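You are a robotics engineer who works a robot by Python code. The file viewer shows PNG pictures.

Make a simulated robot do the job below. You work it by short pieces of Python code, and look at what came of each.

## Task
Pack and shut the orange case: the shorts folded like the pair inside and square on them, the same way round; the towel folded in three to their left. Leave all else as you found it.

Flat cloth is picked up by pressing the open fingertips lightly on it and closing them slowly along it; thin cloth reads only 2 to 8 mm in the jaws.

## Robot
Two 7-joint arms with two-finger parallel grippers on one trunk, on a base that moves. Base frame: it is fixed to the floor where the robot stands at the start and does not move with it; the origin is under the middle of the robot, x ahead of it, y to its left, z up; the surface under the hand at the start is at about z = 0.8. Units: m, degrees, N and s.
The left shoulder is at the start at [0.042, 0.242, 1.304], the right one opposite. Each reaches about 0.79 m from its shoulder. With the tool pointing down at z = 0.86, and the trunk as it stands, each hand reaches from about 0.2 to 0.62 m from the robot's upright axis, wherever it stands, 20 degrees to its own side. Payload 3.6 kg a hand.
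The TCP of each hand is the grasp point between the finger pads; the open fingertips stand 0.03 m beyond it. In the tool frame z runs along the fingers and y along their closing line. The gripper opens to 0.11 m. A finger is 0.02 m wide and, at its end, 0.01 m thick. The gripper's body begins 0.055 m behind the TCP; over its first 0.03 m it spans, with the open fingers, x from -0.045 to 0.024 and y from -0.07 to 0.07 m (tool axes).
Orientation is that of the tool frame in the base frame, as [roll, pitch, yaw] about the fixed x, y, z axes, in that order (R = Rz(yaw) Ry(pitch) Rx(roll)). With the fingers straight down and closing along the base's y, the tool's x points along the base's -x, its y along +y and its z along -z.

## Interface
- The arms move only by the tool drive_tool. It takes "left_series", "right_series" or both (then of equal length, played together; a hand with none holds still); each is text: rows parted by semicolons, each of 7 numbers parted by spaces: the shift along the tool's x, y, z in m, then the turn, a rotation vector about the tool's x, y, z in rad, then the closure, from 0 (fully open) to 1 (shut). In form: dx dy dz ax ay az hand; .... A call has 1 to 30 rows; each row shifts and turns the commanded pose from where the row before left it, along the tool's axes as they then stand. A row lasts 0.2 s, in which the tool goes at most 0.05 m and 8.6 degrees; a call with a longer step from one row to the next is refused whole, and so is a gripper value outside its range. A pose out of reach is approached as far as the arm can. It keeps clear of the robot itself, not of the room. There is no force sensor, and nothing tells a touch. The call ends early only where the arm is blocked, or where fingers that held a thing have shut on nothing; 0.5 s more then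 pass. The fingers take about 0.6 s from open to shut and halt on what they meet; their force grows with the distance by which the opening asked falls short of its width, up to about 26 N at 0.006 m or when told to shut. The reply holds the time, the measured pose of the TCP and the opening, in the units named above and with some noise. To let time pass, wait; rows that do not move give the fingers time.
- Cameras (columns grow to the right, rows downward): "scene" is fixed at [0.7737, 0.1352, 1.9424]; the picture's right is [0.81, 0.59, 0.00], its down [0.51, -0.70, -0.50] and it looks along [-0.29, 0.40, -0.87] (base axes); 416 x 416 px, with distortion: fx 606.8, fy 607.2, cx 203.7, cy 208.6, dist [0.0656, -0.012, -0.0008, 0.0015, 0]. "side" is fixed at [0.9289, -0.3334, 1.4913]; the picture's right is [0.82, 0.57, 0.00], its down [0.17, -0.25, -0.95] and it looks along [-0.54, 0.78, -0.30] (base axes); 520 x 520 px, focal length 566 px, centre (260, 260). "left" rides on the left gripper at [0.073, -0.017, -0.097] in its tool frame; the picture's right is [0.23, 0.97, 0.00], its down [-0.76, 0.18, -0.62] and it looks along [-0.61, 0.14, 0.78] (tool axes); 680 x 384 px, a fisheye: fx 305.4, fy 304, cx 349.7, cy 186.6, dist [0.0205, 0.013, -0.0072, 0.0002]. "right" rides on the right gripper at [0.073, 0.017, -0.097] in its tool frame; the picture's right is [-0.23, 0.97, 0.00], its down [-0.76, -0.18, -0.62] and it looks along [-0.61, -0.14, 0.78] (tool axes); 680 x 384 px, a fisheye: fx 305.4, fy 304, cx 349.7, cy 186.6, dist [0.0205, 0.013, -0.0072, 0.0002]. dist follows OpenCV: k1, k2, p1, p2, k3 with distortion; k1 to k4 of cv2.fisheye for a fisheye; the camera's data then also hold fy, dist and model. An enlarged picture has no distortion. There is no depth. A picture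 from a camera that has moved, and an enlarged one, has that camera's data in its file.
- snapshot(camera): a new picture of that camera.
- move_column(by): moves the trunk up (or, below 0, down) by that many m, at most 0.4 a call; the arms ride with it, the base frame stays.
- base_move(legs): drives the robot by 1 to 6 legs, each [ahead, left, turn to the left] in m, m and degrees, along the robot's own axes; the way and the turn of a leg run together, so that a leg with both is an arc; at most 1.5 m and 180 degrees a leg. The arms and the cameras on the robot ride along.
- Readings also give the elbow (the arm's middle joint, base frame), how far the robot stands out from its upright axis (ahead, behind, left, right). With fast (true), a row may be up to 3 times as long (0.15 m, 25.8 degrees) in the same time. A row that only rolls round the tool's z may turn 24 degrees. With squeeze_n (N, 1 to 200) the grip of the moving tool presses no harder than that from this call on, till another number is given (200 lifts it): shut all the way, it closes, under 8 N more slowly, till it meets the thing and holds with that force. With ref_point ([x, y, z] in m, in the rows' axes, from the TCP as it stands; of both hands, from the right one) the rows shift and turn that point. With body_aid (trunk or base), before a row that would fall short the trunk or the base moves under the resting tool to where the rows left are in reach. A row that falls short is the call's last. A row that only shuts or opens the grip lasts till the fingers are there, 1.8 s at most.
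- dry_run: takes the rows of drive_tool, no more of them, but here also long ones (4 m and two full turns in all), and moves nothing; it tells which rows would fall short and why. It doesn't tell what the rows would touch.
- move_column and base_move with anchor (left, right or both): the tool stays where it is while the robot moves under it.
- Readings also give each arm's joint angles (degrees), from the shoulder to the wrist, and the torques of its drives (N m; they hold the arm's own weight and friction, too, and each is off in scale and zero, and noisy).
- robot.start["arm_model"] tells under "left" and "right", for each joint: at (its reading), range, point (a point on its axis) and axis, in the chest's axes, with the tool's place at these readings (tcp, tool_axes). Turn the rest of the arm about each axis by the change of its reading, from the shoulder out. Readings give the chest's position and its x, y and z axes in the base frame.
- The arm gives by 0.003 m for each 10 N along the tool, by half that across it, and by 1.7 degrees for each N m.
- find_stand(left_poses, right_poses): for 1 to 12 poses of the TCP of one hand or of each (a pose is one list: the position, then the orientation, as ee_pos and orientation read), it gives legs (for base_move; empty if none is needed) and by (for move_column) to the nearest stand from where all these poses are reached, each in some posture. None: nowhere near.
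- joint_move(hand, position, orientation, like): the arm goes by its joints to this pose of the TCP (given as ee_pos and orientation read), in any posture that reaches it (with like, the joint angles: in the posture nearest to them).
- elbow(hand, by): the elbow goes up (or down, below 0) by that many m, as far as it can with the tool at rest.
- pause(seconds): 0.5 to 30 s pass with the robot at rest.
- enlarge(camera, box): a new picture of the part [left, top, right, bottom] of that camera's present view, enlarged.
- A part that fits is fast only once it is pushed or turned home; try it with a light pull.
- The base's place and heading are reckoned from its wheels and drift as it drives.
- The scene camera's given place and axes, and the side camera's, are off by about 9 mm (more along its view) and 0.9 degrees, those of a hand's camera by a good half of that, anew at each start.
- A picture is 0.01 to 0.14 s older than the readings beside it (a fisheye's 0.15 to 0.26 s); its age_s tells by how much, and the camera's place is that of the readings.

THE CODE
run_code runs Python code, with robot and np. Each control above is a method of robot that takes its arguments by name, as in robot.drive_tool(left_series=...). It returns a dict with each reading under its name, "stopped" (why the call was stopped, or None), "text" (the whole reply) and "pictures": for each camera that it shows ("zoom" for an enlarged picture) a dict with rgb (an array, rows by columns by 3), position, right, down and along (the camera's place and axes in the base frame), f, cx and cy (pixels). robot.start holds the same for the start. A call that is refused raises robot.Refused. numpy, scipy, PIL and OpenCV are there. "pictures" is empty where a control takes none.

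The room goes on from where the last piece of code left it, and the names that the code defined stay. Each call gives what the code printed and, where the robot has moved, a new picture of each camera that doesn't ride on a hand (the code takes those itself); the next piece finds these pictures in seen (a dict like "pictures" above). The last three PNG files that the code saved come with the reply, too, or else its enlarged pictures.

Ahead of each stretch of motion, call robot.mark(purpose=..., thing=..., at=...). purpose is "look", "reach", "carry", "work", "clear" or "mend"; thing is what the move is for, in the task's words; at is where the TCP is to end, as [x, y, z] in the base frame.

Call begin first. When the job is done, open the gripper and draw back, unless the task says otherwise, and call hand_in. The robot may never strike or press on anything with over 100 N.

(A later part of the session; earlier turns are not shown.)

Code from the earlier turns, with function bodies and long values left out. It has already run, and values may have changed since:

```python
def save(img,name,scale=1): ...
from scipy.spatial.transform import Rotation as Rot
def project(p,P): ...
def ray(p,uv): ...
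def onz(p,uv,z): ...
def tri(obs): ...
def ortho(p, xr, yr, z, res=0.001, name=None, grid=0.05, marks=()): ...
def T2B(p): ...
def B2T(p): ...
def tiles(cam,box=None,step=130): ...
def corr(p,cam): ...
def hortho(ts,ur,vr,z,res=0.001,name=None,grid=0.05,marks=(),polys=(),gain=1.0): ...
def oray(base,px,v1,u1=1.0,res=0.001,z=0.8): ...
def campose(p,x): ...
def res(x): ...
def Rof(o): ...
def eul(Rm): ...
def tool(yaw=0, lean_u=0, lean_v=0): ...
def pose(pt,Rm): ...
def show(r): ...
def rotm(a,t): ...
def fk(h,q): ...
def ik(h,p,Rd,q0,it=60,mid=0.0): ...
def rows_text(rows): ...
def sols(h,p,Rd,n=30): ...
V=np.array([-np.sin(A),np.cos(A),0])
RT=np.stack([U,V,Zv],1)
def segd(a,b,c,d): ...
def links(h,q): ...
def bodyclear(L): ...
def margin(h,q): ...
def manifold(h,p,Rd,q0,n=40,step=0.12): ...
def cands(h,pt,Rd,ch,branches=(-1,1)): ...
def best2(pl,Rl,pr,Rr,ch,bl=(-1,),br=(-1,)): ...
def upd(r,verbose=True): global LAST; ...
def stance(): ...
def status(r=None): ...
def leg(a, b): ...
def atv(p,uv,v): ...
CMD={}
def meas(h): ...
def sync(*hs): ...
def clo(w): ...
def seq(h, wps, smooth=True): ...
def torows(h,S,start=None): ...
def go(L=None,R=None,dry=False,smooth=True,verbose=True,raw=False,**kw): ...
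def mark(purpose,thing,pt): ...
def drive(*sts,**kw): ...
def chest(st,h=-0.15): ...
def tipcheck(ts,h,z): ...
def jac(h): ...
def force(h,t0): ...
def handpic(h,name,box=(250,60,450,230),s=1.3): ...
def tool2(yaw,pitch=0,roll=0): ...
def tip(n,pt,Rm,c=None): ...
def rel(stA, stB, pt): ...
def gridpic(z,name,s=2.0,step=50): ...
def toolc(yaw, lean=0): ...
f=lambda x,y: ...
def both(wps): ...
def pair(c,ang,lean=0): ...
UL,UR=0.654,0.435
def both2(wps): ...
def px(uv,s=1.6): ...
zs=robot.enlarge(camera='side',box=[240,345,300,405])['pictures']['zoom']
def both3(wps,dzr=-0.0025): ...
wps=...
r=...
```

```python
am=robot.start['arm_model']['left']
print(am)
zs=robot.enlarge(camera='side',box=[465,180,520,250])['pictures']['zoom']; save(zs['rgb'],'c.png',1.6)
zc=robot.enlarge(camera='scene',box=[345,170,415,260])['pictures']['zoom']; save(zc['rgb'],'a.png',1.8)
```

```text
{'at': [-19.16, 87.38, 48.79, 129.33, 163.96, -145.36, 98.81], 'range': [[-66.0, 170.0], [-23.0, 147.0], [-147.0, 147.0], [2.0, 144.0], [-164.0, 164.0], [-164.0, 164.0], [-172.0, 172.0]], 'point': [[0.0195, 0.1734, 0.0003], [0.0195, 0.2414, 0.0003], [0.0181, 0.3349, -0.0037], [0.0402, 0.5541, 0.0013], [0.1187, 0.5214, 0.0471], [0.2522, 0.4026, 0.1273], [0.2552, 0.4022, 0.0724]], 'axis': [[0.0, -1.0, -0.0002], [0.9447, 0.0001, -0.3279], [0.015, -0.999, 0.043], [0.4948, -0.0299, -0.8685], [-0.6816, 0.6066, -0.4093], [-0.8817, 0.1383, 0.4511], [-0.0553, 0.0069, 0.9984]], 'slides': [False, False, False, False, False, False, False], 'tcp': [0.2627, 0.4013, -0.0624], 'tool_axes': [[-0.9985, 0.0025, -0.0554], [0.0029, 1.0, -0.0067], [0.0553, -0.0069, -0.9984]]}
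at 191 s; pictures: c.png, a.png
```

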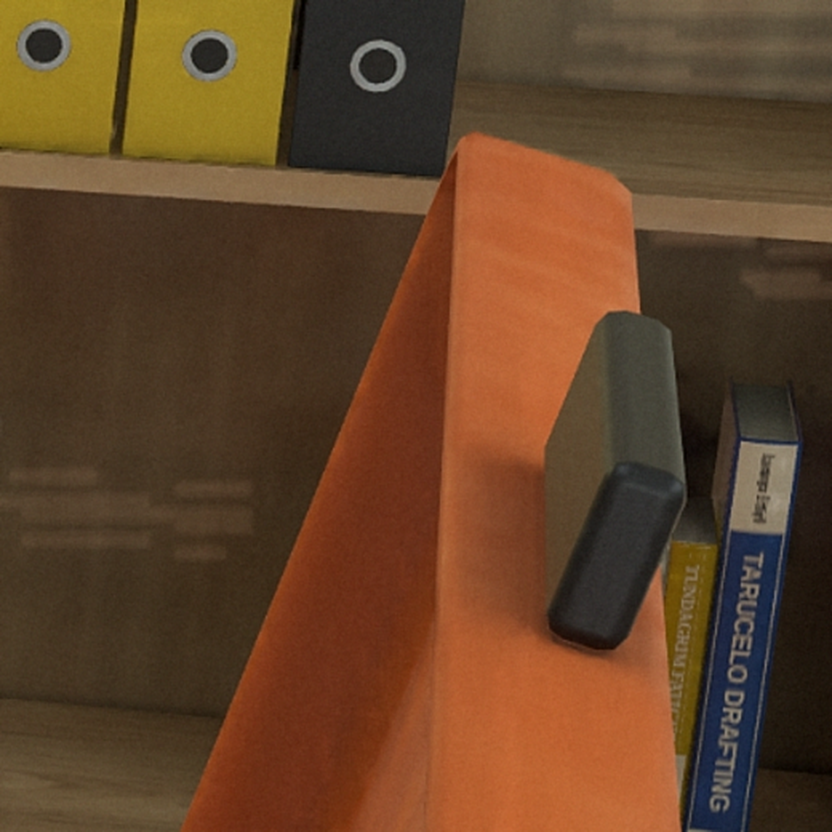

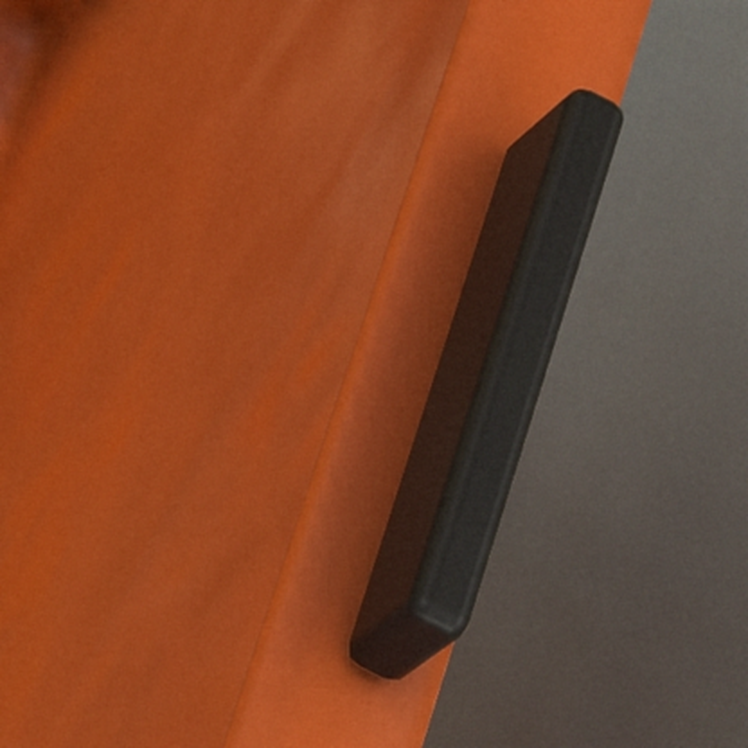

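```python
S=corr(zs,'side'); C=corr(zc,'scene')
P={}
for nm,a,b in [('R top in',(618,464),(414,611)),('R top out',(684,484),(463,634)),('R bot in',(549,628),(350,660)),('R bot out',(620,650),(398,680)),('L top in',(608,311),(573,88)),('L top out',(669,323),(623,108)),('L bot in',(546,446),(507,149))]:
    X,e=tri([(S,(a[0]/1.6,a[1]/1.6)),(C,(b[0]/1.8,b[1]/1.8))]); P[nm]=B2T(X); d=P[nm][[0,2]]-[0.733,0.901]
    th=np.radians(105); er=np.array([-np.cos(th),np.sin(th)]); en=np.array([np.sin(th),np.cos(th)])
    print(nm,P[nm].round(4),np.round(e,4),'r,n',round(d@er,4),round(d@en,4))
# lip line: intersect planes
def plane(p,a,b,s):
    o,d1=ray(p,(a[0]/s,a[1]/s)); _,d2=ray(p,(b[0]/s,b[1]/s)); n=np.cross(d1,d2); return o,n/np.linalg.norm(n)
def line2(a1,a2,b1,b2,v):
    o1,n1=plane(S,a1,a2,1.6); o2,n2=plane(C,b1,b2,1.8)
    X=np.linalg.solve(np.array([n1,n2,V]),[n1@o1,n2@o2,v]); return B2T(X)
for v in (0.33,0.43):
    X=line2((452,200),(428,800),(462,0),(228,748),v); d=X[[0,2]]-[0.733,0.901]; print('lip',X.round(4),round(d@er,4),round(d@en,4))
    X=line2((632,195),(680,820),(652,0),(422,748),v); d=X[[0,2]]-[0.733,0.901]; print('outer',X.round(4),round(d@er,4),round(d@en,4))
```

```text
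R top in [0.8492 0.3307 1.2986] [0.001 0.001] r,n 0.4141 0.0093
R top out [0.8568 0.3309 1.2967] [0.001 0.001] r,n 0.4143 0.0172
R bot in [0.8442 0.3314 1.2774] [0.0006 0.0006] r,n 0.3924 0.01
R bot out [0.8522 0.3323 1.2752] [0.001 0.001] r,n 0.3923 0.0183
L top in [0.8483 0.4281 1.2976] [0.0012 0.0012] r,n 0.413 0.0087
L top out [0.8562 0.4283 1.2965] [0.001 0.001] r,n 0.414 0.0166
L bot in [0.8431 0.4265 1.279 ] [0.0009 0.0009] r,n 0.3936 0.0085
lip [0.8801 0.33   0.6187] -0.2346 0.2151
outer [0.8558 0.33   1.2899] 0.4074 0.0179
lip [0.9124 0.43   0.1658] -0.6637 0.3635
outer [0.8554 0.43   1.2882] 0.4057 0.018
at 191 s; pictures: none, as the robot has not moved
```

```python
print([k for k in robot.start.keys()]); print(robot.start.get('text','')[:1500])
HG=np.array([0.733+0.008,0,0.901]); TH0=104.0
def lidax(th):
    t=np.radians(th); return np.array([-np.cos(t),0,np.sin(t)]),np.array([np.sin(t),0,np.cos(t)])
def lidpose(th,de,be,r=0.399,n=0.021,v=0.41,cam=1):
    er,en=lidax(th); d=np.radians(de); b=np.radians(be); ev=np.array([0,1.,0])
    z0=-np.cos(d)*er+np.sin(d)*en; y=np.sin(d)*er+np.cos(d)*en
    z=np.cos(b)*z0-np.sin(b)*ev
    x=np.cross(y,z)
    if x[1]*cam<0: x=-x; y=-y
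    C=HG+r*er+n*en+v*ev
    return C-0.03*z, RT@np.stack([x,y,z],1)
def lidclear(L,ch,th):
    c,ca=ch; er,en=lidax(th); m=9
    for a,b,r in L[:2]:
        for t in np.linspace(0,1,7):
            p=B2T(c+ca@(a+(b-a)*t)); d=p-HG
            q=np.array([d@er,d@en,p[1]]); lo=np.array([0,0,0.08]); hi=np.array([0.392,0.035,0.70])
            m=min(m,np.linalg.norm(q-np.clip(q,lo,hi))-r, p[2]-0.8-r if p[0]>0.2 else 9)
    return m
import itertools,time
t0=time.time(); res=[]
for hd,vb,h,b0,b1 in itertools.product((-90,-75,-60),(0.6,0.68,0.76,0.84),(0.0,0.1),(0,20,40),(0,20,40)):
    st=(0.06,vb,hd); ch=chest(st,h); c,ca=ch
    sh=c+ca@np.array([0.0195,0.2414,0])
    p,Rm=lidpose(104,25,b0); w=T2B(p)-0.19*Rm[:,2]; d0=np.linalg.norm(w-sh)
    p,Rm=lidpose(0,-25,b1); w=T2B(p)-0.19*Rm[:,2]; d1=np.linalg.norm(w-sh); wl=ca.T@(w-c)
    if d0<0.59 and d1<0.59: res.append((hd,vb,h,b0,b1,round(d0,3),round(d1,3),wl.round(2)))
for x in res: print(x)
```

```text
0625, 0.0002, 0.998]]
(-90, 0.6, 0.0, 0, 0, np.float64(0.57), np.float64(0.362), array([ 0.19,  0.08, -0.28]))
(-90, 0.6, 0.0, 0, 20, np.float64(0.57), np.float64(0.337), array([ 0.11,  0.09, -0.29]))
(-90, 0.6, 0.0, 0, 40, np.float64(0.57), np.float64(0.331), array([ 0.05,  0.13, -0.31]))
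(-90, 0.6, 0.0, 20, 0, np.float64(0.553), np.float64(0.362), array([ 0.19,  0.08, -0.28]))
(-90, 0.6, 0.0, 20, 20, np.float64(0.553), np.float64(0.337), array([ 0.11,  0.09, -0.29]))
(-90, 0.6, 0.0, 20, 40, np.float64(0.553), np.float64(0.331), array([ 0.05,  0.13, -0.31]))
(-90, 0.6, 0.0, 40, 0, np.float64(0.544), np.float64(0.362), array([ 0.19,  0.08, -0.28]))
(-90, 0.6, 0.0, 40, 20, np.float64(0.544), np.float64(0.337), array([ 0.11,  0.09, -0.29]))
(-90, 0.6, 0.0, 40, 40, np.float64(0.544), np.float64(0.331), array([ 0.05,  0.13, -0.31]))
(-90, 0.6, 0.1, 0, 0, np.float64(0.55), np.float64(0.455), array([ 0.19,  0.08, -0.39]))
(-90, 0.6, 0.1, 0, 20, np.float64(0.55), np.float64(0.433), array([ 0.11,  0.09, -0.4 ]))
(-90, 0.6, 0.1, 0, 40, np.float64(0.55), np.float64(0.428), array([ 0.05,  0.13, -0.41]))
(-90, 0.6, 0.1, 20, 0, np.float64(0.532), np.float64(0.455), array([ 0.19,  0.08, -0.39]))
(-90, 0.6, 0.1, 20, 20, np.float64(0.532), np.float64(0.433), array([ 0.11,  0.09, -0.4 ]))
(-90, 0.6, 0.1, 20, 40, np.float64(0.532), np.float64(0.428), array([ 0.05,  0.13, -0.41]))
(-90, 0.6, 0.1, 40, 0, np.float64(0.527), np.float64(0.455), array([ 0.19,  0.08, -0.39]))
(-90, 0.6, 0.1, 40, 20, np.float64(0.527), np.float64(0.433), array([ 0.11,  0.09, -0.4 ]))
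(-90, 0.6, 0.1, 40, 40, np.float64(0.527), np.float64(0.428), array([ 0.05,  0.13, -0.41]))
(-90, 0.68, 0.0, 20, 0, np.float64(0.569), np.float64(0.401), array([ 0.26,  0.08, -0.27]))
(-90, 0.68, 0.0, 20, 20, np.float64(0.569), np.float64(0.363), array([ 0.19,  0.09, -0.28]))
(-90, 0.68, 0.0, 20, 40, np.float64(0.569), np.float64(0.342), array([ 0.13,  0.13, -0.31]))
(-90, 0.68, 0.0, 40, 0, np.float64(0.551), np.float64(0.401), array([ 0.26,  0.08, -0.27]))
(-90, 0.68, 0.0, 40, 20, np.float64(0.551), np.float64(0.363), array([ 0.19,  0.09, -0.28]))
(-90, 0.68, 0.0, 40, 40, np.float64(0.551), np.float64(0.342), array([ 0.13,  0.13, -0.31]))
(-90, 0.68, 0.1, 0, 0, np.float64(0.58), np.float64(0.49), array([ 0.27,  0.08, -0.39]))
(-90, 0.68, 0.1, 0, 20, np.float64(0.58), np.float64(0.457), array([ 0.19,  0.09, -0.4 ]))
(-90, 0.68, 0.1, 0, 40, np.float64(0.58), np.float64(0.441), array([ 0.13,  0.13, -0.41]))
(-90, 0.68, 0.1, 20, 0, np.float64(0.552), np.float64(0.49), array([ 0.27,  0.08, -0.39]))
(-90, 0.68, 0.1, 20, 20, np.float64(0.552), np.float64(0.457), array([ 0.19,  0.09, -0.4 ]))
(-90, 0.68, 0.1, 20, 40, np.float64(0.552), np.float64(0.441), array([ 0.13,  0.13, -0.41]))
(-90, 0.68, 0.1, 40, 0, np.float64(0.537), np.float64(0.49), array([ 0.27,  0.08, -0.39]))
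(-90, 0.68, 0.1, 40, 20, np.float64(0.537), np.float64(0.457), array([ 0.19,  0.09, -0.4 ]))
(-90, 0.68, 0.1, 40, 40, np.float64(0.537), np.float64(0.441), array([ 0.13,  0.13, -0.41]))
(-90, 0.76, 0.0, 40, 0, np.float64(0.569), np.float64(0.451), array([ 0.34,  0.08, -0.27]))
(-90, 0.76, 0.0, 40, 20, np.float64(0.569), np.float64(0.403), array([ 0.27,  0.09, -0.28]))
(-90, 0.76, 0.0, 40, 40, np.float64(0.569), np.float64(0.37), array([ 0.21,  0.13, -0.3 ]))
(-90, 0.76, 0.1, 20, 0, np.float64(0.582), np.float64(0.536), array([ 0.35,  0.08, -0.39]))
(-90, 0.76, 0.1, 20, 20, np.float64(0.582), np.float64(0.494), array([ 0.27,  0.09, -0.4 ]))
(-90, 0.76, 0.1, 20, 40, np.float64(0.582), np.float64(0.467), array([ 0.21,  0.13, -0.41]))
(-90, 0.76, 0.1, 40, 0, np.float64(0.559), np.float64(0.536), array([ 0.35,  0.08, -0.39]))
(-90, 0.76, 0.1, 40, 20, np.float64(0.559), np.float64(0.494), array([ 0.27,  0.09, -0.4 ]))
(-90, 0.76, 0.1, 40, 40, np.float64(0.559), np.float64(0.467), array([ 0.21,  0.13, -0.41]))
(-75, 0.6, 0.0, 0, 0, np.float64(0.587), np.float64(0.393), array([ 0.2 ,  0.03, -0.28]))
(-75, 0.6, 0.0, 0, 20, np.float64(0.587), np.float64(0.358), array([ 0.13,  0.06, -0.29]))
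(-75, 0.6, 0.0, 0, 40, np.float64(0.587), np.float64(0.339), array([ 0.08,  0.11, -0.31]))
(-75, 0.6, 0.0, 20, 0, np.float64(0.562), np.float64(0.393), array([ 0.2 ,  0.03, -0.28]))
(-75, 0.6, 0.0, 20, 20, np.float64(0.562), np.float64(0.358), array([ 0.13,  0.06, -0.29]))
(-75, 0.6, 0.0, 20, 40, np.float64(0.562), np.float64(0.339), array([ 0.08,  0.11, -0.31]))
(-75, 0.6, 0.0, 40, 0, np.float64(0.546), np.float64(0.393), array([ 0.2 ,  0.03, -0.28]))
(-75, 0.6, 0.0, 40, 20, np.float64(0.546), np.float64(0.358), array([ 0.13,  0.06, -0.29]))
(-75, 0.6, 0.0, 40, 40, np.float64(0.546), np.float64(0.339), array([ 0.08,  0.11, -0.31]))
(-75, 0.6, 0.1, 0, 0, np.float64(0.576), np.float64(0.481), array([ 0.2 ,  0.03, -0.39]))
(-75, 0.6, 0.1, 0, 20, np.float64(0.576), np.float64(0.45), array([ 0.14,  0.06, -0.4 ]))
(-75, 0.6, 0.1, 0, 40, np.float64(0.576), np.float64(0.436), array([ 0.08,  0.11, -0.41]))
(-75, 0.6, 0.1, 20, 0, np.float64(0.55), np.float64(0.481), array([ 0.2 ,  0.03, -0.39]))
(-75, 0.6, 0.1, 20, 20, np.float64(0.55), np.float64(0.45), array([ 0.14,  0.06, -0.4 ]))
(-75, 0.6, 0.1, 20, 40, np.float64(0.55), np.float64(0.436), array([ 0.08,  0.11, -0.41]))
(-75, 0.6, 0.1, 40, 0, np.float64(0.537), np.float64(0.481), array([ 0.2 ,  0.03, -0.39]))
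(-75, 0.6, 0.1, 40, 20, np.float64(0.537), np.float64(0.45), array([ 0.14,  0.06, -0.4 ]))
(-75, 0.6, 0.1, 40, 40, np.float64(0.537), np.float64(0.436), array([ 0.08,  0.11, -0.41]))
(-75, 0.68, 0.0, 20, 0, np.float64(0.587), np.float64(0.441), array([ 0.28,  0.01, -0.27]))
(-75, 0.68, 0.0, 20, 20, np.float64(0.587), np.float64(0.395), array([ 0.21,  0.04, -0.28]))
(-75, 0.68, 0.0, 20, 40, np.float64(0.587), np.float64(0.364), array([ 0.15,  0.09, -0.3 ]))
(-75, 0.68, 0.0, 40, 0, np.float64(0.562), np.float64(0.441), array([ 0.28,  0.01, -0.27]))
(-75, 0.68, 0.0, 40, 20, np.float64(0.562), np.float64(0.395), array([ 0.21,  0.04, -0.28]))
(-75, 0.68, 0.0, 40, 40, np.float64(0.562), np.float64(0.364), array([ 0.15,  0.09, -0.3 ]))
(-75, 0.68, 0.1, 20, 0, np.float64(0.578), np.float64(0.524), array([ 0.28,  0.01, -0.39]))
(-75, 0.68, 0.1, 20, 20, np.float64(0.578), np.float64(0.484), array([ 0.21,  0.04, -0.4 ]))
(-75, 0.68, 0.1, 20, 40, np.float64(0.578), np.float64(0.46), array([ 0.16,  0.09, -0.41]))
(-75, 0.68, 0.1, 40, 0, np.float64(0.557), np.float64(0.524), array([ 0.28,  0.01, -0.39]))
(-75, 0.68, 0.1, 40, 20, np.float64(0.557), np.float64(0.484), array([ 0.21,  0.04, -0.4 ]))
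(-75, 0.68, 0.1, 40, 40, np.float64(0.557), np.float64(0.46), array([ 0.16,  0.09, -0.41]))
(-75, 0.76, 0.0, 40, 0, np.float64(0.588), np.float64(0.498), array([ 0.35, -0.01, -0.27]))
(-75, 0.76, 0.0, 40, 20, np.float64(0.588), np.float64(0.444), array([ 0.29,  0.02, -0.28]))
(-75, 0.76, 0.0, 40, 40, np.float64(0.588), np.float64(0.404), array([ 0.23,  0.07, -0.3 ]))
(-75, 0.76, 0.1, 40, 0, np.float64(0.586), np.float64(0.576), array([ 0.36, -0.01, -0.39]))
(-75, 0.76, 0.1, 40, 20, np.float64(0.586), np.float64(0.528), array([ 0.29,  0.02, -0.4 ]))
(-75, 0.76, 0.1, 40, 40, np.float64(0.586), np.float64(0.495), array([ 0.23,  0.07, -0.41]))
(-60, 0.6, 0.0, 40, 0, np.float64(0.57), np.float64(0.425), array([ 0.2 , -0.02, -0.28]))
(-60, 0.6, 0.0, 40, 20, np.float64(0.57), np.float64(0.381), array([ 0.14,  0.02, -0.29]))
(-60, 0.6, 0.0, 40, 40, np.float64(0.57), np.float64(0.353), array([ 0.1 ,  0.09, -0.31]))
(-60, 0.6, 0.1, 20, 0, np.float64(0.588), np.float64(0.507), array([ 0.21, -0.02, -0.39]))
(-60, 0.6, 0.1, 20, 20, np.float64(0.588), np.float64(0.469), array([ 0.15,  0.02, -0.4 ]))
(-60, 0.6, 0.1, 20, 40, np.float64(0.588), np.float64(0.449), array([ 0.11,  0.09, -0.41]))
(-60, 0.6, 0.1, 40, 0, np.float64(0.569), np.float64(0.507), array([ 0.21, -0.02, -0.39]))
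(-60, 0.6, 0.1, 40, 20, np.float64(0.569), np.float64(0.469), array([ 0.15,  0.02, -0.4 ]))
(-60, 0.6, 0.1, 40, 40, np.float64(0.569), np.float64(0.449), array([ 0.11,  0.09, -0.41]))
at 191 s; pictures: none, as the robot has not moved
```

```python
def sched(th,d0=20,d1=-20,b0=28,b1=5):
    t=(104-th)/104; return d0+(d1-d0)*t, b0+(b1-b0)*t
def evalpath(st,h,cam,br,**kw):
    ch=chest(st,h); c,ca=ch; rows=[]
    q=None
    for th in (104,91,78,65,52,39,26,13,0):
        de,be=sched(th,**kw); p,Rm=lidpose(th,de,be,cam=cam)
        pp=ca.T@(T2B(p)-c); Rr=ca.T@Rm
        if q is None:
            ss=[s for s in sols('left',pp,Rr,25) if np.sign(s[5])==br]
            if not ss: return None
            q=max(ss,key=lambda s:margin('left',s).min())
        M=manifold('left',pp,Rr,q,10,0.15)
        if not M: rows.append((th,None)); break
        sc=[]
        for m in M:
            L=links('left',m); sc.append((min(margin('left',m).min()/300,bodyclear(L),lidclear(L,ch,th),0.08)-0.01*np.abs(m-q).max(),m,margin('left',m).min(),bodyclear(L),lidclear(L,ch,th),B2T(c+ca@L[0][1])))
        b=max(sc,key=lambda x:x[0]); q=b[1]
        rows.append((th,np.degrees(q).round(0),round(b[2]),round(b[3],3),round(b[4],3),b[5].round(2),'minlid',round(min(x[4] for x in sc),3)))
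    return rows
for cam in (1,-1):
    for br in (-1,1):
        print('cam',cam,'br',br)
        rows=evalpath((0.06,0.70,-90),0.08,cam,br)
        if rows:
            for x in rows: print('  ',*x)
```

```text
cam 1 br -1
   104 [ -24.   85.   60.   50.  114. -110.  -12.] 42 0.14 0.127 [0.61 0.67 1.38] minlid 0.117
   91 [ -33.   72.   73.   90.  111. -123.   16.] 33 0.136 0.085 [0.61 0.71 1.32] minlid 0.075
   78 [ -53.   70.   84.  116.  111. -123.   37.] 13 0.135 0.031 [0.6  0.74 1.34] minlid 0.007
   65 [ -56.   74.   77.  136.  111. -133.   65.] 8 0.137 0.026 [0.61 0.72 1.35] minlid -0.039
   52 None
cam 1 br 1
   104 [122.  47.  93.  50.  55.  98.  51.] 48 0.13 0.145 [0.55 0.52 1.49] minlid 0.131
   91 [133.  22.  98.  90.  56.  76.  43.] 37 0.104 0.152 [0.44 0.47 1.57] minlid 0.139
   78 [104.   1.  81. 116.  72. 102.  24.] 24 0.086 0.158 [0.34 0.38 1.47] minlid 0.157
   65 [ 76. -14.  64. 136.  74. 121.  22.] 8 0.06 0.164 [0.25 0.38 1.33] minlid 0.143
   52 None
cam -1 br -1
   104 [ 116.   47.   88.   50.  -52. -105.  114.] 48 0.131 0.145 [0.55 0.51 1.47] minlid 0.135
   91 [  93.   25.   72.   90.  -16. -131.  116.] 33 0.12 0.149 [0.46 0.41 1.41] minlid 0.142
   78 [  83.    8.   66.  116.  -11. -137.  116.] 27 0.099 0.153 [0.37 0.38 1.36] minlid 0.139
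   65 [  63.   -6.   54.  136.    1. -146.  131.] 8 0.067 0.152 [0.29 0.39 1.26] minlid 0.142
   52 None
cam -1 br 1
   104 [  61.   97.  -46.   50. -110.   96.  -77.] 48 0.14 0.137 [0.61 0.68 1.41] minlid 0.13
   91 [ 36. 123. -49.  89. -82.  63. -45.] 24 0.124 0.152 [0.58 0.75 1.52] minlid 0.096
   78 [  49.  123.  -49.  116. -113.   74.  -18.] 24 0.124 0.158 [0.57 0.78 1.5 ] minlid 0.104
   65 [  42.  118.  -40.  136. -134.   90.    2.] 8 0.127 0.164 [0.58 0.75 1.5 ] minlid 0.07
   52 None
at 191 s; pictures: none, as the robot has not moved
```

```python
def step_ik(h,q,p,Rd):
    return ik(h,p,Rd,q,30)
# check of the min-norm model on the last lift
ch0=chest(stance(),-0.15); c,ca=ch0
q=np.radians([83.4, 2.8, -73.1, 36.1, 99.4, -103.4, -85.4])
for t in np.linspace(0,1,10):
    p=np.array([0.6528,0.5378,0.846])*(1-t)+t*np.array([0.6538,0.5905,0.9852])
    q,e=step_ik('left',q,ca.T@(T2B(p)-c),ca.T@tool(-180))
print(np.degrees(q).round(1),e,' real [94.7, 19.2, -73.8, 63.3, 122.7, -125.1, -63.2]')
THS=[104,99,94,88,82,75,68,60,52,44,36,28,20,13,6,0]
def dsched(th,d0=44,d1=-10): return np.interp(th,[0,20,70,88,104],[d1,0,0,8,d0])
def simarc(st,h,cam,q0,be=0,v=0.39,d0=44,d1=-10,dfun=None):
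    ch=chest(st,h); c,ca=ch; q=q0; out=[]
    for th in THS:
        de=dsched(th,d0,d1) if dfun is None else dfun(th)
        p,Rm=lidpose(th,de,be if np.isscalar(be) else np.interp(th,*be),cam=cam,v=v)
        q,e=step_ik('left',q,ca.T@(T2B(p)-c),ca.T@Rm)
        if e>1e-3: return out,False
        L=links('left',q); out.append((th,q,margin('left',q).min(),bodyclear(L),lidclear(L,ch,th),B2T(c+ca@L[0][1])))
    return out,True
def starts(st,h,cam,be,v,d0):
    ch=chest(st,h); c,ca=ch; p,Rm=lidpose(104,d0,be,cam=cam,v=v); pp=ca.T@(T2B(p)-c); Rr=ca.T@Rm
    ss=sols('left',pp,Rr,14); out=[]
    for s in ss:
        if any(np.abs(s-o).max()<0.5 for o in out): continue
        for m in manifold('left',pp,Rr,s,20,0.3):
            if not any(np.abs(m-o).max()<0.28 for o in out): out.append(m)
    return out
t0=time.time()
st=(0.06,0.60,-60); h=0.05
for cam in (1,-1):
    S0=starts(st,h,cam,0,0.39,44); print('cam',cam,len(S0))
    for q0 in S0:
        o,ok=simarc(st,h,cam,q0)
        if o: print(ok,o[-1][0],np.degrees(q0).round(0),'->',np.degrees(o[-1][1]).round(0),'mar',round(min(x[2] for x in o)),'body',round(min(x[3] for x in o),3),'lid',round(min(x[4] for x in o),3),'q6',round(max(abs(np.degrees(x[1][5])) for x in o)),o[0][5].round(2))
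print(time.time()-t0)
```

```text
605125720826e-06  real [94.7, 19.2, -73.8, 63.3, 122.7, -125.1, -63.2]
cam 1 32
False 52 [-52. 139.  31.  50. 129. -80.  -8.] -> [ -43.  145.   46.  126.  121. -106.   82.] mar 2 body 0.107 lid 0.161 q6 106 [0.56 0.61 1.48]
False 52 [-49. 145.  14.  50. 142. -72. -14.] -> [ -43.  145.   47.  126.  121. -106.   82.] mar 2 body 0.108 lid 0.161 q6 106 [0.54 0.59 1.5 ]
False 52 [-61. 133.  56.  50. 114. -92.  -2.] -> [ -45.  144.   50.  126.  121. -110.   84.] mar 3 body 0.11 lid 0.161 q6 113 [0.57 0.62 1.45]
False 52 [ 100.   50.  -79.   50. -159.  110.  110.] -> [ 112.   45. -103.  126. -161.  144.  168.] mar 3 body 0.125 lid 0.071 q6 146 [0.58 0.61 1.39]
False 52 [ 110.   50. -102.   50. -139.  101.  118.] -> [ 111.   46. -103.  126. -162.  145.  167.] mar 2 body 0.125 lid 0.111 q6 145 [0.58 0.62 1.42]
False 52 [ 120.   47. -125.   50. -119.   91.  123.] -> [ 112.   45. -104.  126. -160.  143.  169.] mar 3 body 0.123 lid 0.129 q6 143 [0.57 0.62 1.45]
False 52 [ 126.   42. -145.   50. -101.   82.  126.] -> [ 112.   46. -103.  126. -161.  144.  168.] mar 2 body 0.117 lid 0.127 q6 144 [0.56 0.61 1.48]
False 75 [113.   3. 108.  50.  36.  71.  82.] -> [138. -20. 130.  92.  23.  67.  84.] mar 3 body 0.032 lid 0.161 q6 95 [0.47 0.47 1.46]
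False 75 [103.   2.  87.  50.  55.  83.  74.] -> [136. -21. 127.  92.  26.  69.  81.] mar 2 body 0.03 lid 0.161 q6 109 [0.47 0.45 1.42]
False 75 [93.  5. 64. 50. 72. 97. 68.] -> [ 84. -21.  51.  92.  45. 140.  30.] mar 2 body 0.048 lid 0.159 q6 140 [0.48 0.46 1.38]
False 75 [ 85.  11.  40.  50.  89. 112.  66.] -> [ 81. -18.  47.  92.  43. 147.  25.] mar 5 body 0.052 lid 0.15 q6 151 [0.5  0.47 1.34]
False 75 [ 79.  21.  17.  50. 108. 124.  68.] -> [ 79. -16.  43.  92.  39. 156.  19.] mar 3 body 0.055 lid 0.143 q6 161 [0.53 0.51 1.32]
False 94 [ 78.  31.  -5.  50. 130. 129.  76.] -> [ 84.  42. -33.  56. 144. 158.  70.] mar 6 body 0.12 lid 0.131 q6 158 [0.55 0.54 1.32]
False 94 [ 81.  39. -27.  50. 152. 127.  86.] -> [ 86.  43. -38.  56. 153. 154.  76.] mar 10 body 0.126 lid 0.132 q6 154 [0.57 0.57 1.34]
False 75 [121.   8. 128.  50.  13.  63.  93.] -> [141. -17. 135.  92.  19.  64.  89.] mar 6 body 0.036 lid 0.161 q6 85 [0.48 0.49 1.49]
False 75 [126.  14. 145.  50. -10.  60. 105.] -> [147. -11. 145.  92.   6.  59. 100.] mar 2 body 0.048 lid 0.161 q6 81 [0.49 0.52 1.51]
False 13 [ 100.   50.  -80.   50.   93. -110.    1.] -> [  84.  -17. -143.   98.  143. -153.  160.] mar 4 body 0.031 lid 0.087 q6 153 [0.58 0.61 1.39]
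False 13 [ 112.   49. -107.   50.  106.  -99.   -0.] -> [  84.  -17. -143.   98.  143. -153.  160.] mar 4 body 0.031 lid 0.132 q6 153 [0.58 0.62 1.43]
False 13 [ 123.   45. -134.   50.  119.  -87.   -4.] -> [  86.  -19. -145.   98.  140. -146.  155.] mar 2 body 0.031 lid 0.156 q6 146 [0.57 0.62 1.46]
False 13 [  89.   46.  -52.   50.   80. -120.    1.] -> [  86.  -20. -145.   98.  139. -146.  155.] mar 2 body 0.031 lid 0.057 q6 158 [0.58 0.6  1.36]
False 13 [  81.   39.  -26.   50.   62. -127.   -4.] -> [  86.  -19. -145.   98.  140. -146.  155.] mar 2 body 0.031 lid 0.055 q6 160 [0.57 0.57 1.34]
False 75 [  78.   30.   -4.   50.   40. -129.  -13.] -> [  79.  -16.   42.   92.   -4. -158.  -25.] mar 3 body 0.056 lid 0.142 q6 161 [0.55 0.54 1.32]
False 75 [  79.   22.   15.   50.   17. -124.  -25.] -> [  78.  -16.   42.   92.   -3. -159.  -24.] mar 5 body 0.056 lid 0.147 q6 159 [0.53 0.51 1.32]
False 75 [  83.   14.   33.   50.   -7. -116.  -37.] -> [  80.  -17.   45.   92.  -12. -152.  -31.] mar 6 body 0.054 lid 0.151 q6 152 [0.51 0.48 1.33]
False 75 [  88.    8.   51.   50.  -31. -106.  -47.] -> [  82.  -19.   47.   92.  -18. -147.  -36.] mar 4 body 0.051 lid 0.154 q6 147 [0.49 0.46 1.36]
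False 75 [ 96.   4.  69.  50. -55. -94. -55.] -> [  83.  -20.   50.   92.  -24. -142.  -40.] mar 3 body 0.049 lid 0.157 q6 142 [0.48 0.45 1.39]
False 75 [104.   2.  88.  50. -79. -82. -59.] -> [ 138.  -20.  130.   92. -120.  -67.  -59.] mar 3 body 0.032 lid 0.161 q6 105 [0.47 0.45 1.42]
False 75 [ 113.    3.  108.   50. -104.  -71.  -59.] -> [ 137.  -21.  129.   92. -119.  -68.  -60.] mar 2 body 0.031 lid 0.161 q6 93 [0.47 0.47 1.46]
False 75 [ 120.    7.  126.   50. -130.  -63.  -53.] -> [ 141.  -18.  134.   92. -126.  -64.  -57.] mar 5 body 0.036 lid 0.161 q6 85 [0.48 0.49 1.49]
False 60 [-50. 145.  16.  50. -80.  73. 126.] -> [ -50.  130.   60.  118. -134.  118.  170.] mar 2 body 0.107 lid 0.154 q6 118 [0.54 0.59 1.5 ]
False 60 [ -54.  137.   37.   50. -103.   83.  126.] -> [ -57.  128.   70.  118. -142.  127.  164.] mar 8 body 0.118 lid 0.133 q6 127 [0.56 0.61 1.47]
False 60 [ -62.  132.   60.   50. -124.   94.  122.] -> [ -50.  130.   60.  118. -134.  118.  170.] mar 2 body 0.124 lid 0.147 q6 118 [0.57 0.62 1.44]
cam -1 22
False 13 [ 121.   46. -127.   50. -118.   90.  -57.] -> [  85.  -18. -144.   98. -162.  150.   34.] mar 2 body 0.031 lid 0.154 q6 150 [0.57 0.62 1.45]
False 13 [ 126.   42. -145.   50. -101.   82.  -54.] -> [  86.  -19. -145.   98. -159.  147.   37.] mar 2 body 0.031 lid 0.155 q6 147 [0.56 0.61 1.48]
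False 13 [ 111.   49. -104.   50. -138.  100.  -62.] -> [  85.  -19. -145.   98. -160.  148.   36.] mar 2 body 0.031 lid 0.115 q6 148 [0.58 0.62 1.42]
False 13 [ 100.   50.  -80.   50. -157.  110.  -69.] -> [  86.  -19. -145.   98. -159.  147.   37.] mar 2 body 0.031 lid 0.074 q6 147 [0.58 0.61 1.4 ]
False 75 [  85.   12.   40.   50.  -17. -112.  139.] -> [  82.  -19.   49.   92.  -21. -145.  142.] mar 4 body 0.05 lid 0.155 q6 145 [0.5  0.47 1.34]
False 75 [  80.   19.   22.   50.    7. -122.  151.] -> [  79.  -16.   42.   92.   -6. -157.  154.] mar 7 body 0.056 lid 0.147 q6 157 [0.52 0.5  1.32]
False 75 [  78.   27.    4.   50.   31. -128.  163.] -> [  78.  -16.   42.   92.   -4. -159.  156.] mar 3 body 0.056 lid 0.146 q6 159 [0.55 0.53 1.32]
False 75 [  91.    6.   58.   50.  -41. -101.  130.] -> [  84.  -21.   52.   92.  -27. -140.  138.] mar 2 body 0.048 lid 0.159 q6 140 [0.49 0.46 1.37]
False 75 [ 99.   3.  77.  50. -65. -89. 123.] -> [  83.  -20.   50.   92.  -23. -143.  141.] mar 3 body 0.049 lid 0.157 q6 143 [0.47 0.45 1.4 ]
False 75 [107.   2.  96.  50. -89. -78. 121.] -> [ 139.  -19.  132.   92. -122.  -66.  121.] mar 4 body 0.033 lid 0.161 q6 100 [0.47 0.46 1.44]
False 75 [ 116.    5.  115.   50. -114.  -68.  123.] -> [ 141.  -17.  136.   92. -128.  -63.  124.] mar 6 body 0.037 lid 0.161 q6 90 [0.47 0.47 1.47]
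False 75 [ 123.    9.  133.   50. -140.  -61.  130.] -> [ 144.  -14.  141.   92. -136.  -61.  128.] mar 6 body 0.043 lid 0.161 q6 83 [0.48 0.5  1.5 ]
False 75 [ 126.   14.  145.   50. -158.  -60.  137.] -> [ 147.  -11.  145.   92. -143.  -59.  132.] mar 2 body 0.048 lid 0.161 q6 81 [0.49 0.52 1.51]
False 94 [  78.   30.   -2.   50.  127.  128. -106.] -> [  86.   43.  -37.   56.  151.  155. -105.] mar 9 body 0.119 lid 0.132 q6 155 [0.55 0.54 1.32]
False 94 [ 80.  38. -24.  50. 149. 127. -95.] -> [  85.   43.  -36.   56.  149.  156. -107.] mar 8 body 0.125 lid 0.132 q6 156 [0.57 0.57 1.33]
False 75 [  80.   19.   20.   50.  105.  122. -113.] -> [  79.  -16.   43.   92.   39.  157. -161.] mar 2 body 0.056 lid 0.142 q6 162 [0.53 0.5  1.32]
False 75 [  86.   10.   44.   50.   87.  110. -114.] -> [  83.  -20.   49.   92.   44.  143. -152.] mar 3 body 0.05 lid 0.152 q6 147 [0.5  0.47 1.35]
False 75 [  95.    4.   67.   50.   70.   95. -112.] -> [  80.  -17.   44.   92.   40.  154. -159.] mar 6 body 0.054 lid 0.15 q6 154 [0.48 0.45 1.38]
False 75 [ 105.    2.   90.   50.   52.   81. -105.] -> [137. -21. 128.  92.  25.  69. -98.] mar 2 body 0.03 lid 0.161 q6 107 [0.47 0.45 1.43]
False 75 [114.   4. 111.  50.  32.  69. -96.] -> [140. -18. 133.  92.  20.  65. -93.] mar 5 body 0.035 lid 0.161 q6 93 [0.47 0.47 1.47]
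False 75 [122.   9. 131.  50.  10.  62. -85.] -> [143. -16. 138.  92.  15.  62. -88.] mar 7 body 0.039 lid 0.161 q6 84 [0.48 0.49 1.49]
False 75 [126.  14. 145.  50. -10.  60. -75.] -> [147. -11. 145.  92.   6.  59. -80.] mar 2 body 0.048 lid 0.161 q6 81 [0.49 0.52 1.51]
1.0597567558288574
at 191 s; pictures: none, as the robot has not moved
```

```python
t0=time.time(); res=[]
def start_nat(st,h,cam,be,v,d0,seed):
    c,ca=chest(st,h); p,Rm=lidpose(104,d0,be,cam=cam,v=v)
    q,e=ik('left',ca.T@(T2B(p)-c),ca.T@Rm,np.radians(seed),100); return q if e<1e-3 else None
for hd,vb,h,be,d1 in itertools.product((-105,-90,-75,-60),(0.56,0.62,0.68,0.74,0.80),(-0.05,0.05,0.15),(0,15,30,45),(-5,-25)):
    st=(0.06,vb,hd)
    q0=start_nat(st,h,1,be,0.40,42,[105,50,-92,50,99,-105,0])
    if q0 is None or np.degrees(q0[3])<28: continue
    o,ok=simarc(st,h,1,q0,be=be,v=0.40,d0=42,d1=d1)
    if ok:
        mar=min(x[2] for x in o); bc=min(x[3] for x in o); lc=min(x[4] for x in o); q6=max(abs(np.degrees(x[1][5])) for x in o)
        res.append((min(mar/300,bc,lc,(165-q6)/400),hd,vb,h,be,d1,round(mar),round(bc,3),round(lc,3),round(q6),np.degrees(q0).round(0),np.degrees(o[-1][1]).round(0)))
res.sort(key=lambda x:-x[0])
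for x in res[:25]: print(round(x[0],3),*x[1:])
print(len(res),time.time()-t0)
```

```text
0.044 -75 0.8 0.15 45 -25 19 0.044 0.073 131 [ 80.  69. -82.  51. 109. -42. -39.] [  42.    6. -119.   56.   22. -107.  102.]
0.038 -60 0.74 0.05 45 -25 11 0.039 0.046 147 [ 93.  51. -75.  44. 108. -61. -37.] [  57.    7. -126.   89.   36. -129.  106.]
0.037 -90 0.8 0.15 15 -25 14 0.05 0.131 150 [ 96.  81. -94.  55.  93. -78.  -4.] [  48.    5. -120.   49.   74. -122.  113.]
0.036 -90 0.74 0.15 0 -25 11 0.05 0.127 145 [100.  82. -97.  57.  94. -97.   6.] [  48.    5. -119.   51.   94. -132.  122.]
0.032 -60 0.74 0.05 45 -5 11 0.032 0.046 148 [ 93.  51. -75.  44. 108. -61. -37.] [  50.    1. -129.   74.   36. -141.  103.]
0.031 -60 0.74 0.15 45 -25 21 0.031 0.069 124 [ 80.  49. -75.  40. 110. -48. -47.] [  39.    1. -120.   57.   10. -103.   96.]
0.03 -60 0.74 0.05 30 -25 11 0.047 0.093 153 [ 99.  41. -80.  33. 101. -74. -26.] [  65.   -7. -135.   81.   70. -133.  120.]
0.03 -105 0.8 0.15 15 -25 9 0.079 0.073 146 [ 128.  108. -104.   65.   82.  -92.   -6.] [  49.   20. -122.   67.   87. -128.  132.]
0.028 -105 0.8 0.15 15 -5 9 0.028 0.073 146 [ 128.  108. -104.   65.   82.  -92.   -6.] [  37.    1. -130.   24.   90. -129.  117.]
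0.028 -75 0.8 0.15 30 -25 17 0.028 0.112 146 [ 87.  61. -85.  45.  97. -60. -21.] [  47.   -5. -130.   45.   52. -107.  103.]
0.028 -75 0.74 0.15 15 -25 11 0.028 0.142 148 [ 92.  65. -91.  52.  94. -77.  -6.] [  48.   -6. -130.   49.   74. -121.  112.]
0.028 -90 0.8 0.05 15 -25 8 0.085 0.047 151 [111.  78. -89.  51.  93. -97.  -4.] [  67.   14. -125.   82.  103. -146.  139.]
0.025 -75 0.8 0.05 45 -25 9 0.078 0.049 155 [ 94.  70. -80.  53. 106. -59. -30.] [  58.   14. -123.   88.   45. -132.  113.]
0.025 -75 0.74 0.15 45 -25 7 0.033 0.066 144 [ 82.  81. -88.  65. 110. -39. -38.] [  39.   12. -120.   68.   25. -120.  110.]
0.025 -75 0.8 0.05 30 -25 9 0.067 0.081 155 [101.  61. -83.  44.  98. -75. -18.] [  64.    5. -128.   80.   73. -136.  121.]
0.024 -75 0.74 0.15 30 -25 9 0.04 0.109 155 [ 88.  75. -89.  62.  96. -59. -16.] [  50.   -2. -138.   62.   64. -121.  121.]
0.024 -75 0.8 0.05 45 -5 9 0.06 0.049 155 [ 94.  70. -80.  53. 106. -59. -30.] [  52.    8. -126.   73.   47. -145.  110.]
0.022 -105 0.8 0.15 0 -25 8 0.071 0.113 156 [106.  95. -98.  52.  89. -99.   2.] [  42.   19.  -99.   53.   88. -136.  123.]
0.022 -90 0.8 0.15 45 -5 7 0.037 0.074 154 [  93.   97. -100.   66.  110.  -38.  -37.] [  37.    5. -129.   44.   45. -127.  114.]
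0.022 -90 0.8 0.15 45 -25 7 0.067 0.074 154 [  93.   97. -100.   66.  110.  -38.  -37.] [  44.   16. -125.   69.   42. -123.  122.]
0.022 -75 0.74 0.15 45 -5 7 0.022 0.066 144 [ 82.  81. -88.  65. 110. -39. -38.] [  32.    1. -124.   44.   25. -125.  105.]
0.022 -75 0.8 0.05 30 -5 8 0.04 0.081 156 [101.  61. -83.  44.  98. -75. -18.] [  58.   -6. -137.   60.   81. -147.  122.]
0.019 -75 0.74 0.05 15 -25 6 0.059 0.074 141 [106.  63. -88.  50.  97. -93.  -5.] [  71.   -3. -137.   82.  103. -138.  136.]
0.019 -90 0.74 0.15 15 -25 6 0.058 0.123 158 [ 99.  93. -95.  69.  92. -81.  -2.] [  42.   12. -112.   65.   76. -140.  129.]
0.018 -75 0.8 -0.05 30 -25 8 0.071 0.018 145 [118.  58. -81.  40. 100. -91. -16.] [  93.   -1. -139.  104.  103. -142.  142.]
75 9.128147840499878
at 191 s; pictures: none, as the robot has not moved
```

```python
t0=time.time(); res=[]
for hd,vb,h,be,d1 in itertools.product((-90,-75,-60,-45),(0.56,0.62,0.68,0.74,0.80),(-0.03,0.05,0.12),(0,15,30),(-40,-55)):
    st=(0.06,vb,hd)
    q0=start_nat(st,h,1,be,0.40,44,[105,50,-92,50,99,-105,0])
    if q0 is None or np.degrees(q0[3])<28: continue
    df=lambda th:np.interp(th,[0,60,78,88,104],[d1,0,10,14,44])
    o,ok=simarc(st,h,1,q0,be=be,v=0.40,dfun=df)
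    if ok:
        mar=min(x[2] for x in o); bc=min(x[3] for x in o); lc=min(x[4] for x in o); q6=max(abs(np.degrees(x[1][5])) for x in o)
        res.append((min(mar/300,bc,lc,(165-q6)/400),hd,vb,h,be,d1,round(mar),round(bc,3),round(lc,3),round(q6),np.degrees(q0).round(0),np.degrees(o[-1][1]).round(0)))
res.sort(key=lambda x:-x[0])
for x in res[:20]: print(round(x[0],3),*x[1:])
print(len(res),time.time()-t0)
def simarc2(st1,st2,thm,h,q0,be,df,v=0.40,cam=1):
    q=q0; out=[]
    path=[(th,st1) for th in THS if th>thm]+[(thm,tuple(np.array(st1)*(1-t)+np.array(st2)*t)) for t in np.linspace(0,1,6)]+[(th,st2) for th in THS if th<thm]
    for th,st in path:
        ch=chest(st,h); c,ca=ch; p,Rm=lidpose(th,df(th),be,cam=cam,v=v)
        q,e=step_ik('left',q,ca.T@(T2B(p)-c),ca.T@Rm)
        if e>1e-3: return out,False
        L=links('left',q); out.append((th,q,margin('left',q).min(),bodyclear(L),lidclear(L,ch,th),B2T(c+ca@L[0][1])))
    return out,True
res=[]
for hd,vb,h,thm,back,d1 in itertools.product((-75,-60,-45),(0.40,0.48,0.56),(0.0,0.08),(75,68),(0.15,0.22,0.28),(-15,-35)):
    st=(0.06,vb,hd); st2=(0.06-back,vb,hd)
    q0=start_nat(st,h,1,0,0.40,40,[105,50,-92,50,99,-105,0])
    if q0 is None or np.degrees(q0[3])<28: continue
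    df=lambda th:np.interp(th,[0,50,78,88,104],[d1,0,5,12,40])
    o,ok=simarc2(st,st2,thm,h,q0,0,df)
    if ok:
        mar=min(x[2] for x in o); bc=min(x[3] for x in o); lc=min(x[4] for x in o); q6=max(abs(np.degrees(x[1][5])) for x in o)
        res.append((min(mar/300,bc,lc,(165-q6)/400),hd,vb,h,thm,back,d1,round(mar),round(bc,3),round(lc,3),round(q6),np.degrees(q0).round(0),np.degrees(o[-1][1]).round(0)))
res.sort(key=lambda x:-x[0])
print('two')
for x in res[:12]: print(round(x[0],3),*x[1:])
```

```text
0.08 -90 0.8 0.12 0 -55 31 0.097 0.12 133 [100.  67. -95.  36.  92. -96.  -1.] [  63.   25. -112.   77.   87. -104.  102.]
0.079 -75 0.74 0.12 0 -55 30 0.079 0.134 127 [ 97.  50. -94.  32.  94. -94.  -3.] [  63.   12. -116.   76.   86. -105.  101.]
0.078 -90 0.8 0.12 0 -40 29 0.078 0.12 133 [100.  67. -95.  36.  92. -96.  -1.] [  61.   13. -118.   64.   93. -116.  110.]
0.078 -75 0.8 0.12 30 -55 23 0.084 0.121 109 [ 91.  62. -86.  48.  94. -63. -18.] [  58.   18. -116.   84.   45.  -95.  104.]
0.071 -75 0.74 0.05 0 -55 27 0.093 0.094 137 [ 106.   48.  -93.   29.   95. -102.   -4.] [  75.   16. -117.   92.   97. -114.  110.]
0.071 -60 0.68 0.12 15 -55 21 0.071 0.136 115 [ 94.  47. -89.  45.  94. -78. -11.] [  62.    8. -124.   89.   64. -104.  106.]
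0.069 -60 0.74 0.12 30 -55 24 0.069 0.128 107 [ 90.  43. -82.  36.  97. -62. -27.] [  58.   10. -119.   84.   41.  -94.   99.]
0.068 -75 0.74 0.12 15 -55 20 0.086 0.122 118 [ 96.  65. -91.  54.  92. -81.  -4.] [  62.   17. -119.   89.   67. -104.  109.]
0.068 -60 0.62 0.12 0 -55 20 0.071 0.145 123 [ 97.  48. -94.  48.  95. -95.  -0.] [  64.    7. -125.   91.   83. -110.  111.]
0.067 -75 0.74 0.05 0 -40 20 0.074 0.094 137 [ 106.   48.  -93.   29.   95. -102.   -4.] [  75.    4. -127.   82.  106. -124.  120.]
0.066 -75 0.8 0.12 30 -40 23 0.066 0.121 121 [ 91.  62. -86.  48.  94. -63. -18.] [  56.    9. -121.   73.   51. -109.  107.]
0.066 -75 0.74 0.12 15 -40 20 0.066 0.122 127 [ 96.  65. -91.  54.  92. -81.  -4.] [  60.    7. -125.   77.   76. -118.  117.]
0.066 -90 0.8 0.12 15 -55 20 0.102 0.105 121 [100.  81. -93.  57.  91. -83.  -2.] [  61.   29. -115.   89.   69. -103.  111.]
0.065 -60 0.74 0.05 30 -55 20 0.083 0.095 113 [ 98.  43. -81.  37.  99. -72. -24.] [  70.   12. -121.  100.   53. -105.  107.]
0.065 -90 0.8 0.12 15 -40 20 0.085 0.105 129 [100.  81. -93.  57.  91. -83.  -2.] [  59.   19. -119.   78.   77. -118.  118.]
0.065 -75 0.68 0.12 0 -55 19 0.086 0.126 131 [ 99.  66. -95.  57.  94. -99.   6.] [  63.   17. -119.   90.   85. -110.  113.]
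0.064 -75 0.68 0.12 0 -40 19 0.065 0.126 131 [ 99.  66. -95.  57.  94. -99.   6.] [  62.    5. -127.   79.   96. -122.  123.]
0.063 -75 0.8 0.05 30 -40 19 0.084 0.081 127 [100.  62. -84.  48.  96. -74. -16.] [  69.   13. -123.   91.   65. -122.  117.]
0.063 -60 0.74 0.05 30 -40 19 0.066 0.095 125 [ 98.  43. -81.  37.  99. -72. -24.] [  69.    2. -128.   92.   62. -120.  114.]
0.063 -75 0.8 0.05 30 -55 19 0.098 0.081 115 [100.  62. -84.  48.  96. -74. -16.] [  69.   22. -117.   99.   56. -106.  110.]
97 6.439892530441284
two
0.089 -60 0.56 0.08 68 0.28 -35 28 0.117 0.114 129 [ 102.   58.  -92.   56.  102. -105.   -0.] [  61.   42. -117.   92.   53. -109.   89.]
0.081 -60 0.56 0.08 68 0.28 -15 27 0.099 0.114 132 [ 102.   58.  -92.   56.  102. -105.   -0.] [  54.   31. -120.   78.   55. -129.  107.]
0.074 -45 0.48 0.08 68 0.22 -35 22 0.106 0.137 122 [100.  42. -90.  45. 102. -99. -11.] [  60.   33. -120.   99.   52. -118.   93.]
0.074 -60 0.56 0.08 75 0.22 -35 22 0.11 0.114 128 [ 102.   58.  -92.   56.  102. -105.   -0.] [  62.   36. -121.   97.   63. -121.  103.]
0.074 -60 0.56 0.08 68 0.22 -35 22 0.111 0.114 129 [ 102.   58.  -92.   56.  102. -105.   -0.] [  62.   36. -122.   97.   64. -120.  103.]
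0.062 -45 0.4 0.08 68 0.28 -15 19 0.107 0.124 127 [ 101.   57.  -90.   60.  103. -101.  -11.] [  47.   40. -117.   90.   33. -127.  100.]
0.062 -45 0.4 0.08 68 0.28 -35 19 0.122 0.124 125 [ 101.   57.  -90.   60.  103. -101.  -11.] [  57.   49. -117.  103.   35. -104.   82.]
0.056 -60 0.56 0.0 68 0.28 -35 19 0.127 0.072 142 [ 115.   57.  -90.   55.  107. -119.    3.] [  72.   51. -116.  112.   63. -124.   94.]
0.053 -45 0.48 0.08 68 0.22 -15 20 0.087 0.137 144 [100.  42. -90.  45. 102. -99. -11.] [  53.   23. -124.   85.   56. -140.  112.]
0.052 -60 0.48 0.08 68 0.28 -15 16 0.109 0.091 138 [ 105.   72.  -92.   70.  103. -107.    0.] [  50.   41. -122.   90.   55. -137.  118.]
0.052 -60 0.48 0.08 68 0.28 -35 16 0.125 0.091 138 [ 105.   72.  -92.   70.  103. -107.    0.] [  60.   52. -123.  104.   48. -111.   97.]
0.05 -60 0.56 0.08 75 0.15 -35 15 0.097 0.114 136 [ 102.   58.  -92.   56.  102. -105.   -0.] [  64.   25. -129.  100.   79. -131.  121.]
at 191 s; pictures: none, as the robot has not moved
```

```python
ST3=(0.06,0.725,-78.0); H3=0.11
df=lambda th:np.interp(th,[0,60,78,88,104],[-48,0,10,14,40])
pS,RS=lidpose(104,40,0,v=0.40); print(pS,(RT.T@RS).round(2))
def simseq(h,q,items):
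    for nm,st0,st1,h0,h1,p0,p1,R0,R1 in items:
        rv=Rot.from_matrix(R0.T@R1).as_rotvec(); mm=99; bc=9; ee=0
        for t in np.linspace(0,1,12):
            c,ca=chest(tuple(np.array(st0)*(1-t)+np.array(st1)*t),h0+(h1-h0)*t)
            q,e=ik(h,ca.T@(T2B(np.array(p0)*(1-t)+np.array(p1)*t)-c),ca.T@R0@Rot.from_rotvec(rv*t).as_matrix(),q,40)
            L=links(h,q); mm=min(mm,margin(h,q).min()); bc=min(bc,bodyclear(L)); ee=max(ee,e)
        print(nm,np.degrees(q).round(0),'mar',round(mm),'body',round(bc,3),'err',round(ee,4),'elb',B2T(c+ca@L[0][1]).round(2))
    return q
s0=tuple(stance()); qL=np.radians([84.7,-4.0,-73.3,27.8,93.8,-99.2,-88.0])
pA=(0.645,0.52,0.94); pB=(0.66,0.50,1.07); pC=(0.66,0.50,1.33)
q=simseq('left',qL,[('lift',s0,s0,-0.15,-0.15,CMD['left'][0],pA,CMD['left'][1],tool(-175,8,0)),('turn',s0,s0,-0.15,-0.15,pA,pB,tool(-175,8,0),RS),('raise',s0,s0,-0.15,H3,pB,pC,RS,RS),('base',s0,ST3,H3,H3,pC,pC,RS,RS),('reach',ST3,ST3,H3,H3,pC,pS+[-0.02,0,0.04],RS,RS),('in',ST3,ST3,H3,H3,pS+[-0.02,0,0.04],pS,RS,RS)])
o,ok=simarc(ST3,H3,1,q,be=0,v=0.40,dfun=df)
for x in o: print(x[0],np.degrees(x[1]).round(0),round(x[2]),round(x[3],3),round(x[4],3),x[5].round(2))
qR=np.radians([98.4,14.7,-109.3,93.9,-117.2,83.1,25.6])
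q=simseq('right',qR,[('lift',s0,s0,-0.15,-0.15,CMD['right'][0],(0.43,0.51,0.97),CMD['right'][1],tool(-180)),('side',s0,s0,-0.15,-0.15,(0.43,0.51,0.97),(0.21,0.36,0.98),tool(-180),tool(-200))])
```

```text
[0.84475191 0.4        1.31003146] [[ 0.    0.9   0.44]
 [ 1.   -0.   -0.  ]
 [ 0.    0.44 -0.9 ]]
lift [  90.    5.  -73.   51.  102. -115.  -64.] mar 17 body 0.059 err 0.0002 elb [0.51 0.79 1.11]
turn [ 105.    3.  -80.   53.  103. -118.   27.] mar 26 body 0.071 err 0.0001 elb [0.5  0.77 1.19]
raise [ 98. -13. -90.  15. 101. -97.  -2.] mar 3 body 0.031 err 0.0133 elb [0.39 0.74 1.46]
base [ 104.   35.  -12.    4.   46. -147.   11.] mar 2 body 0.032 err 0.159 elb [0.52 0.55 1.51]
reach [ 102.   39.  -42.    4.   50. -103.  -18.] mar 2 body 0.119 err 0.159 elb [0.53 0.56 1.49]
in [ 97.  41. -44.   4.  53. -96. -22.] mar 2 body 0.122 err 0.0183 elb [0.54 0.56 1.47]
lift [ 112.   18. -103.   99. -108.   94.   20.] mar 37 body 0.093 err 0.0002 elb [0.22 0.32 1.21]
side [ 124.   70. -112.  138. -116.  102.   23.] mar 6 body 0.093 err 0.0002 elb [-0.04  0.22  1.19]
at 191 s; pictures: none, as the robot has not moved
```

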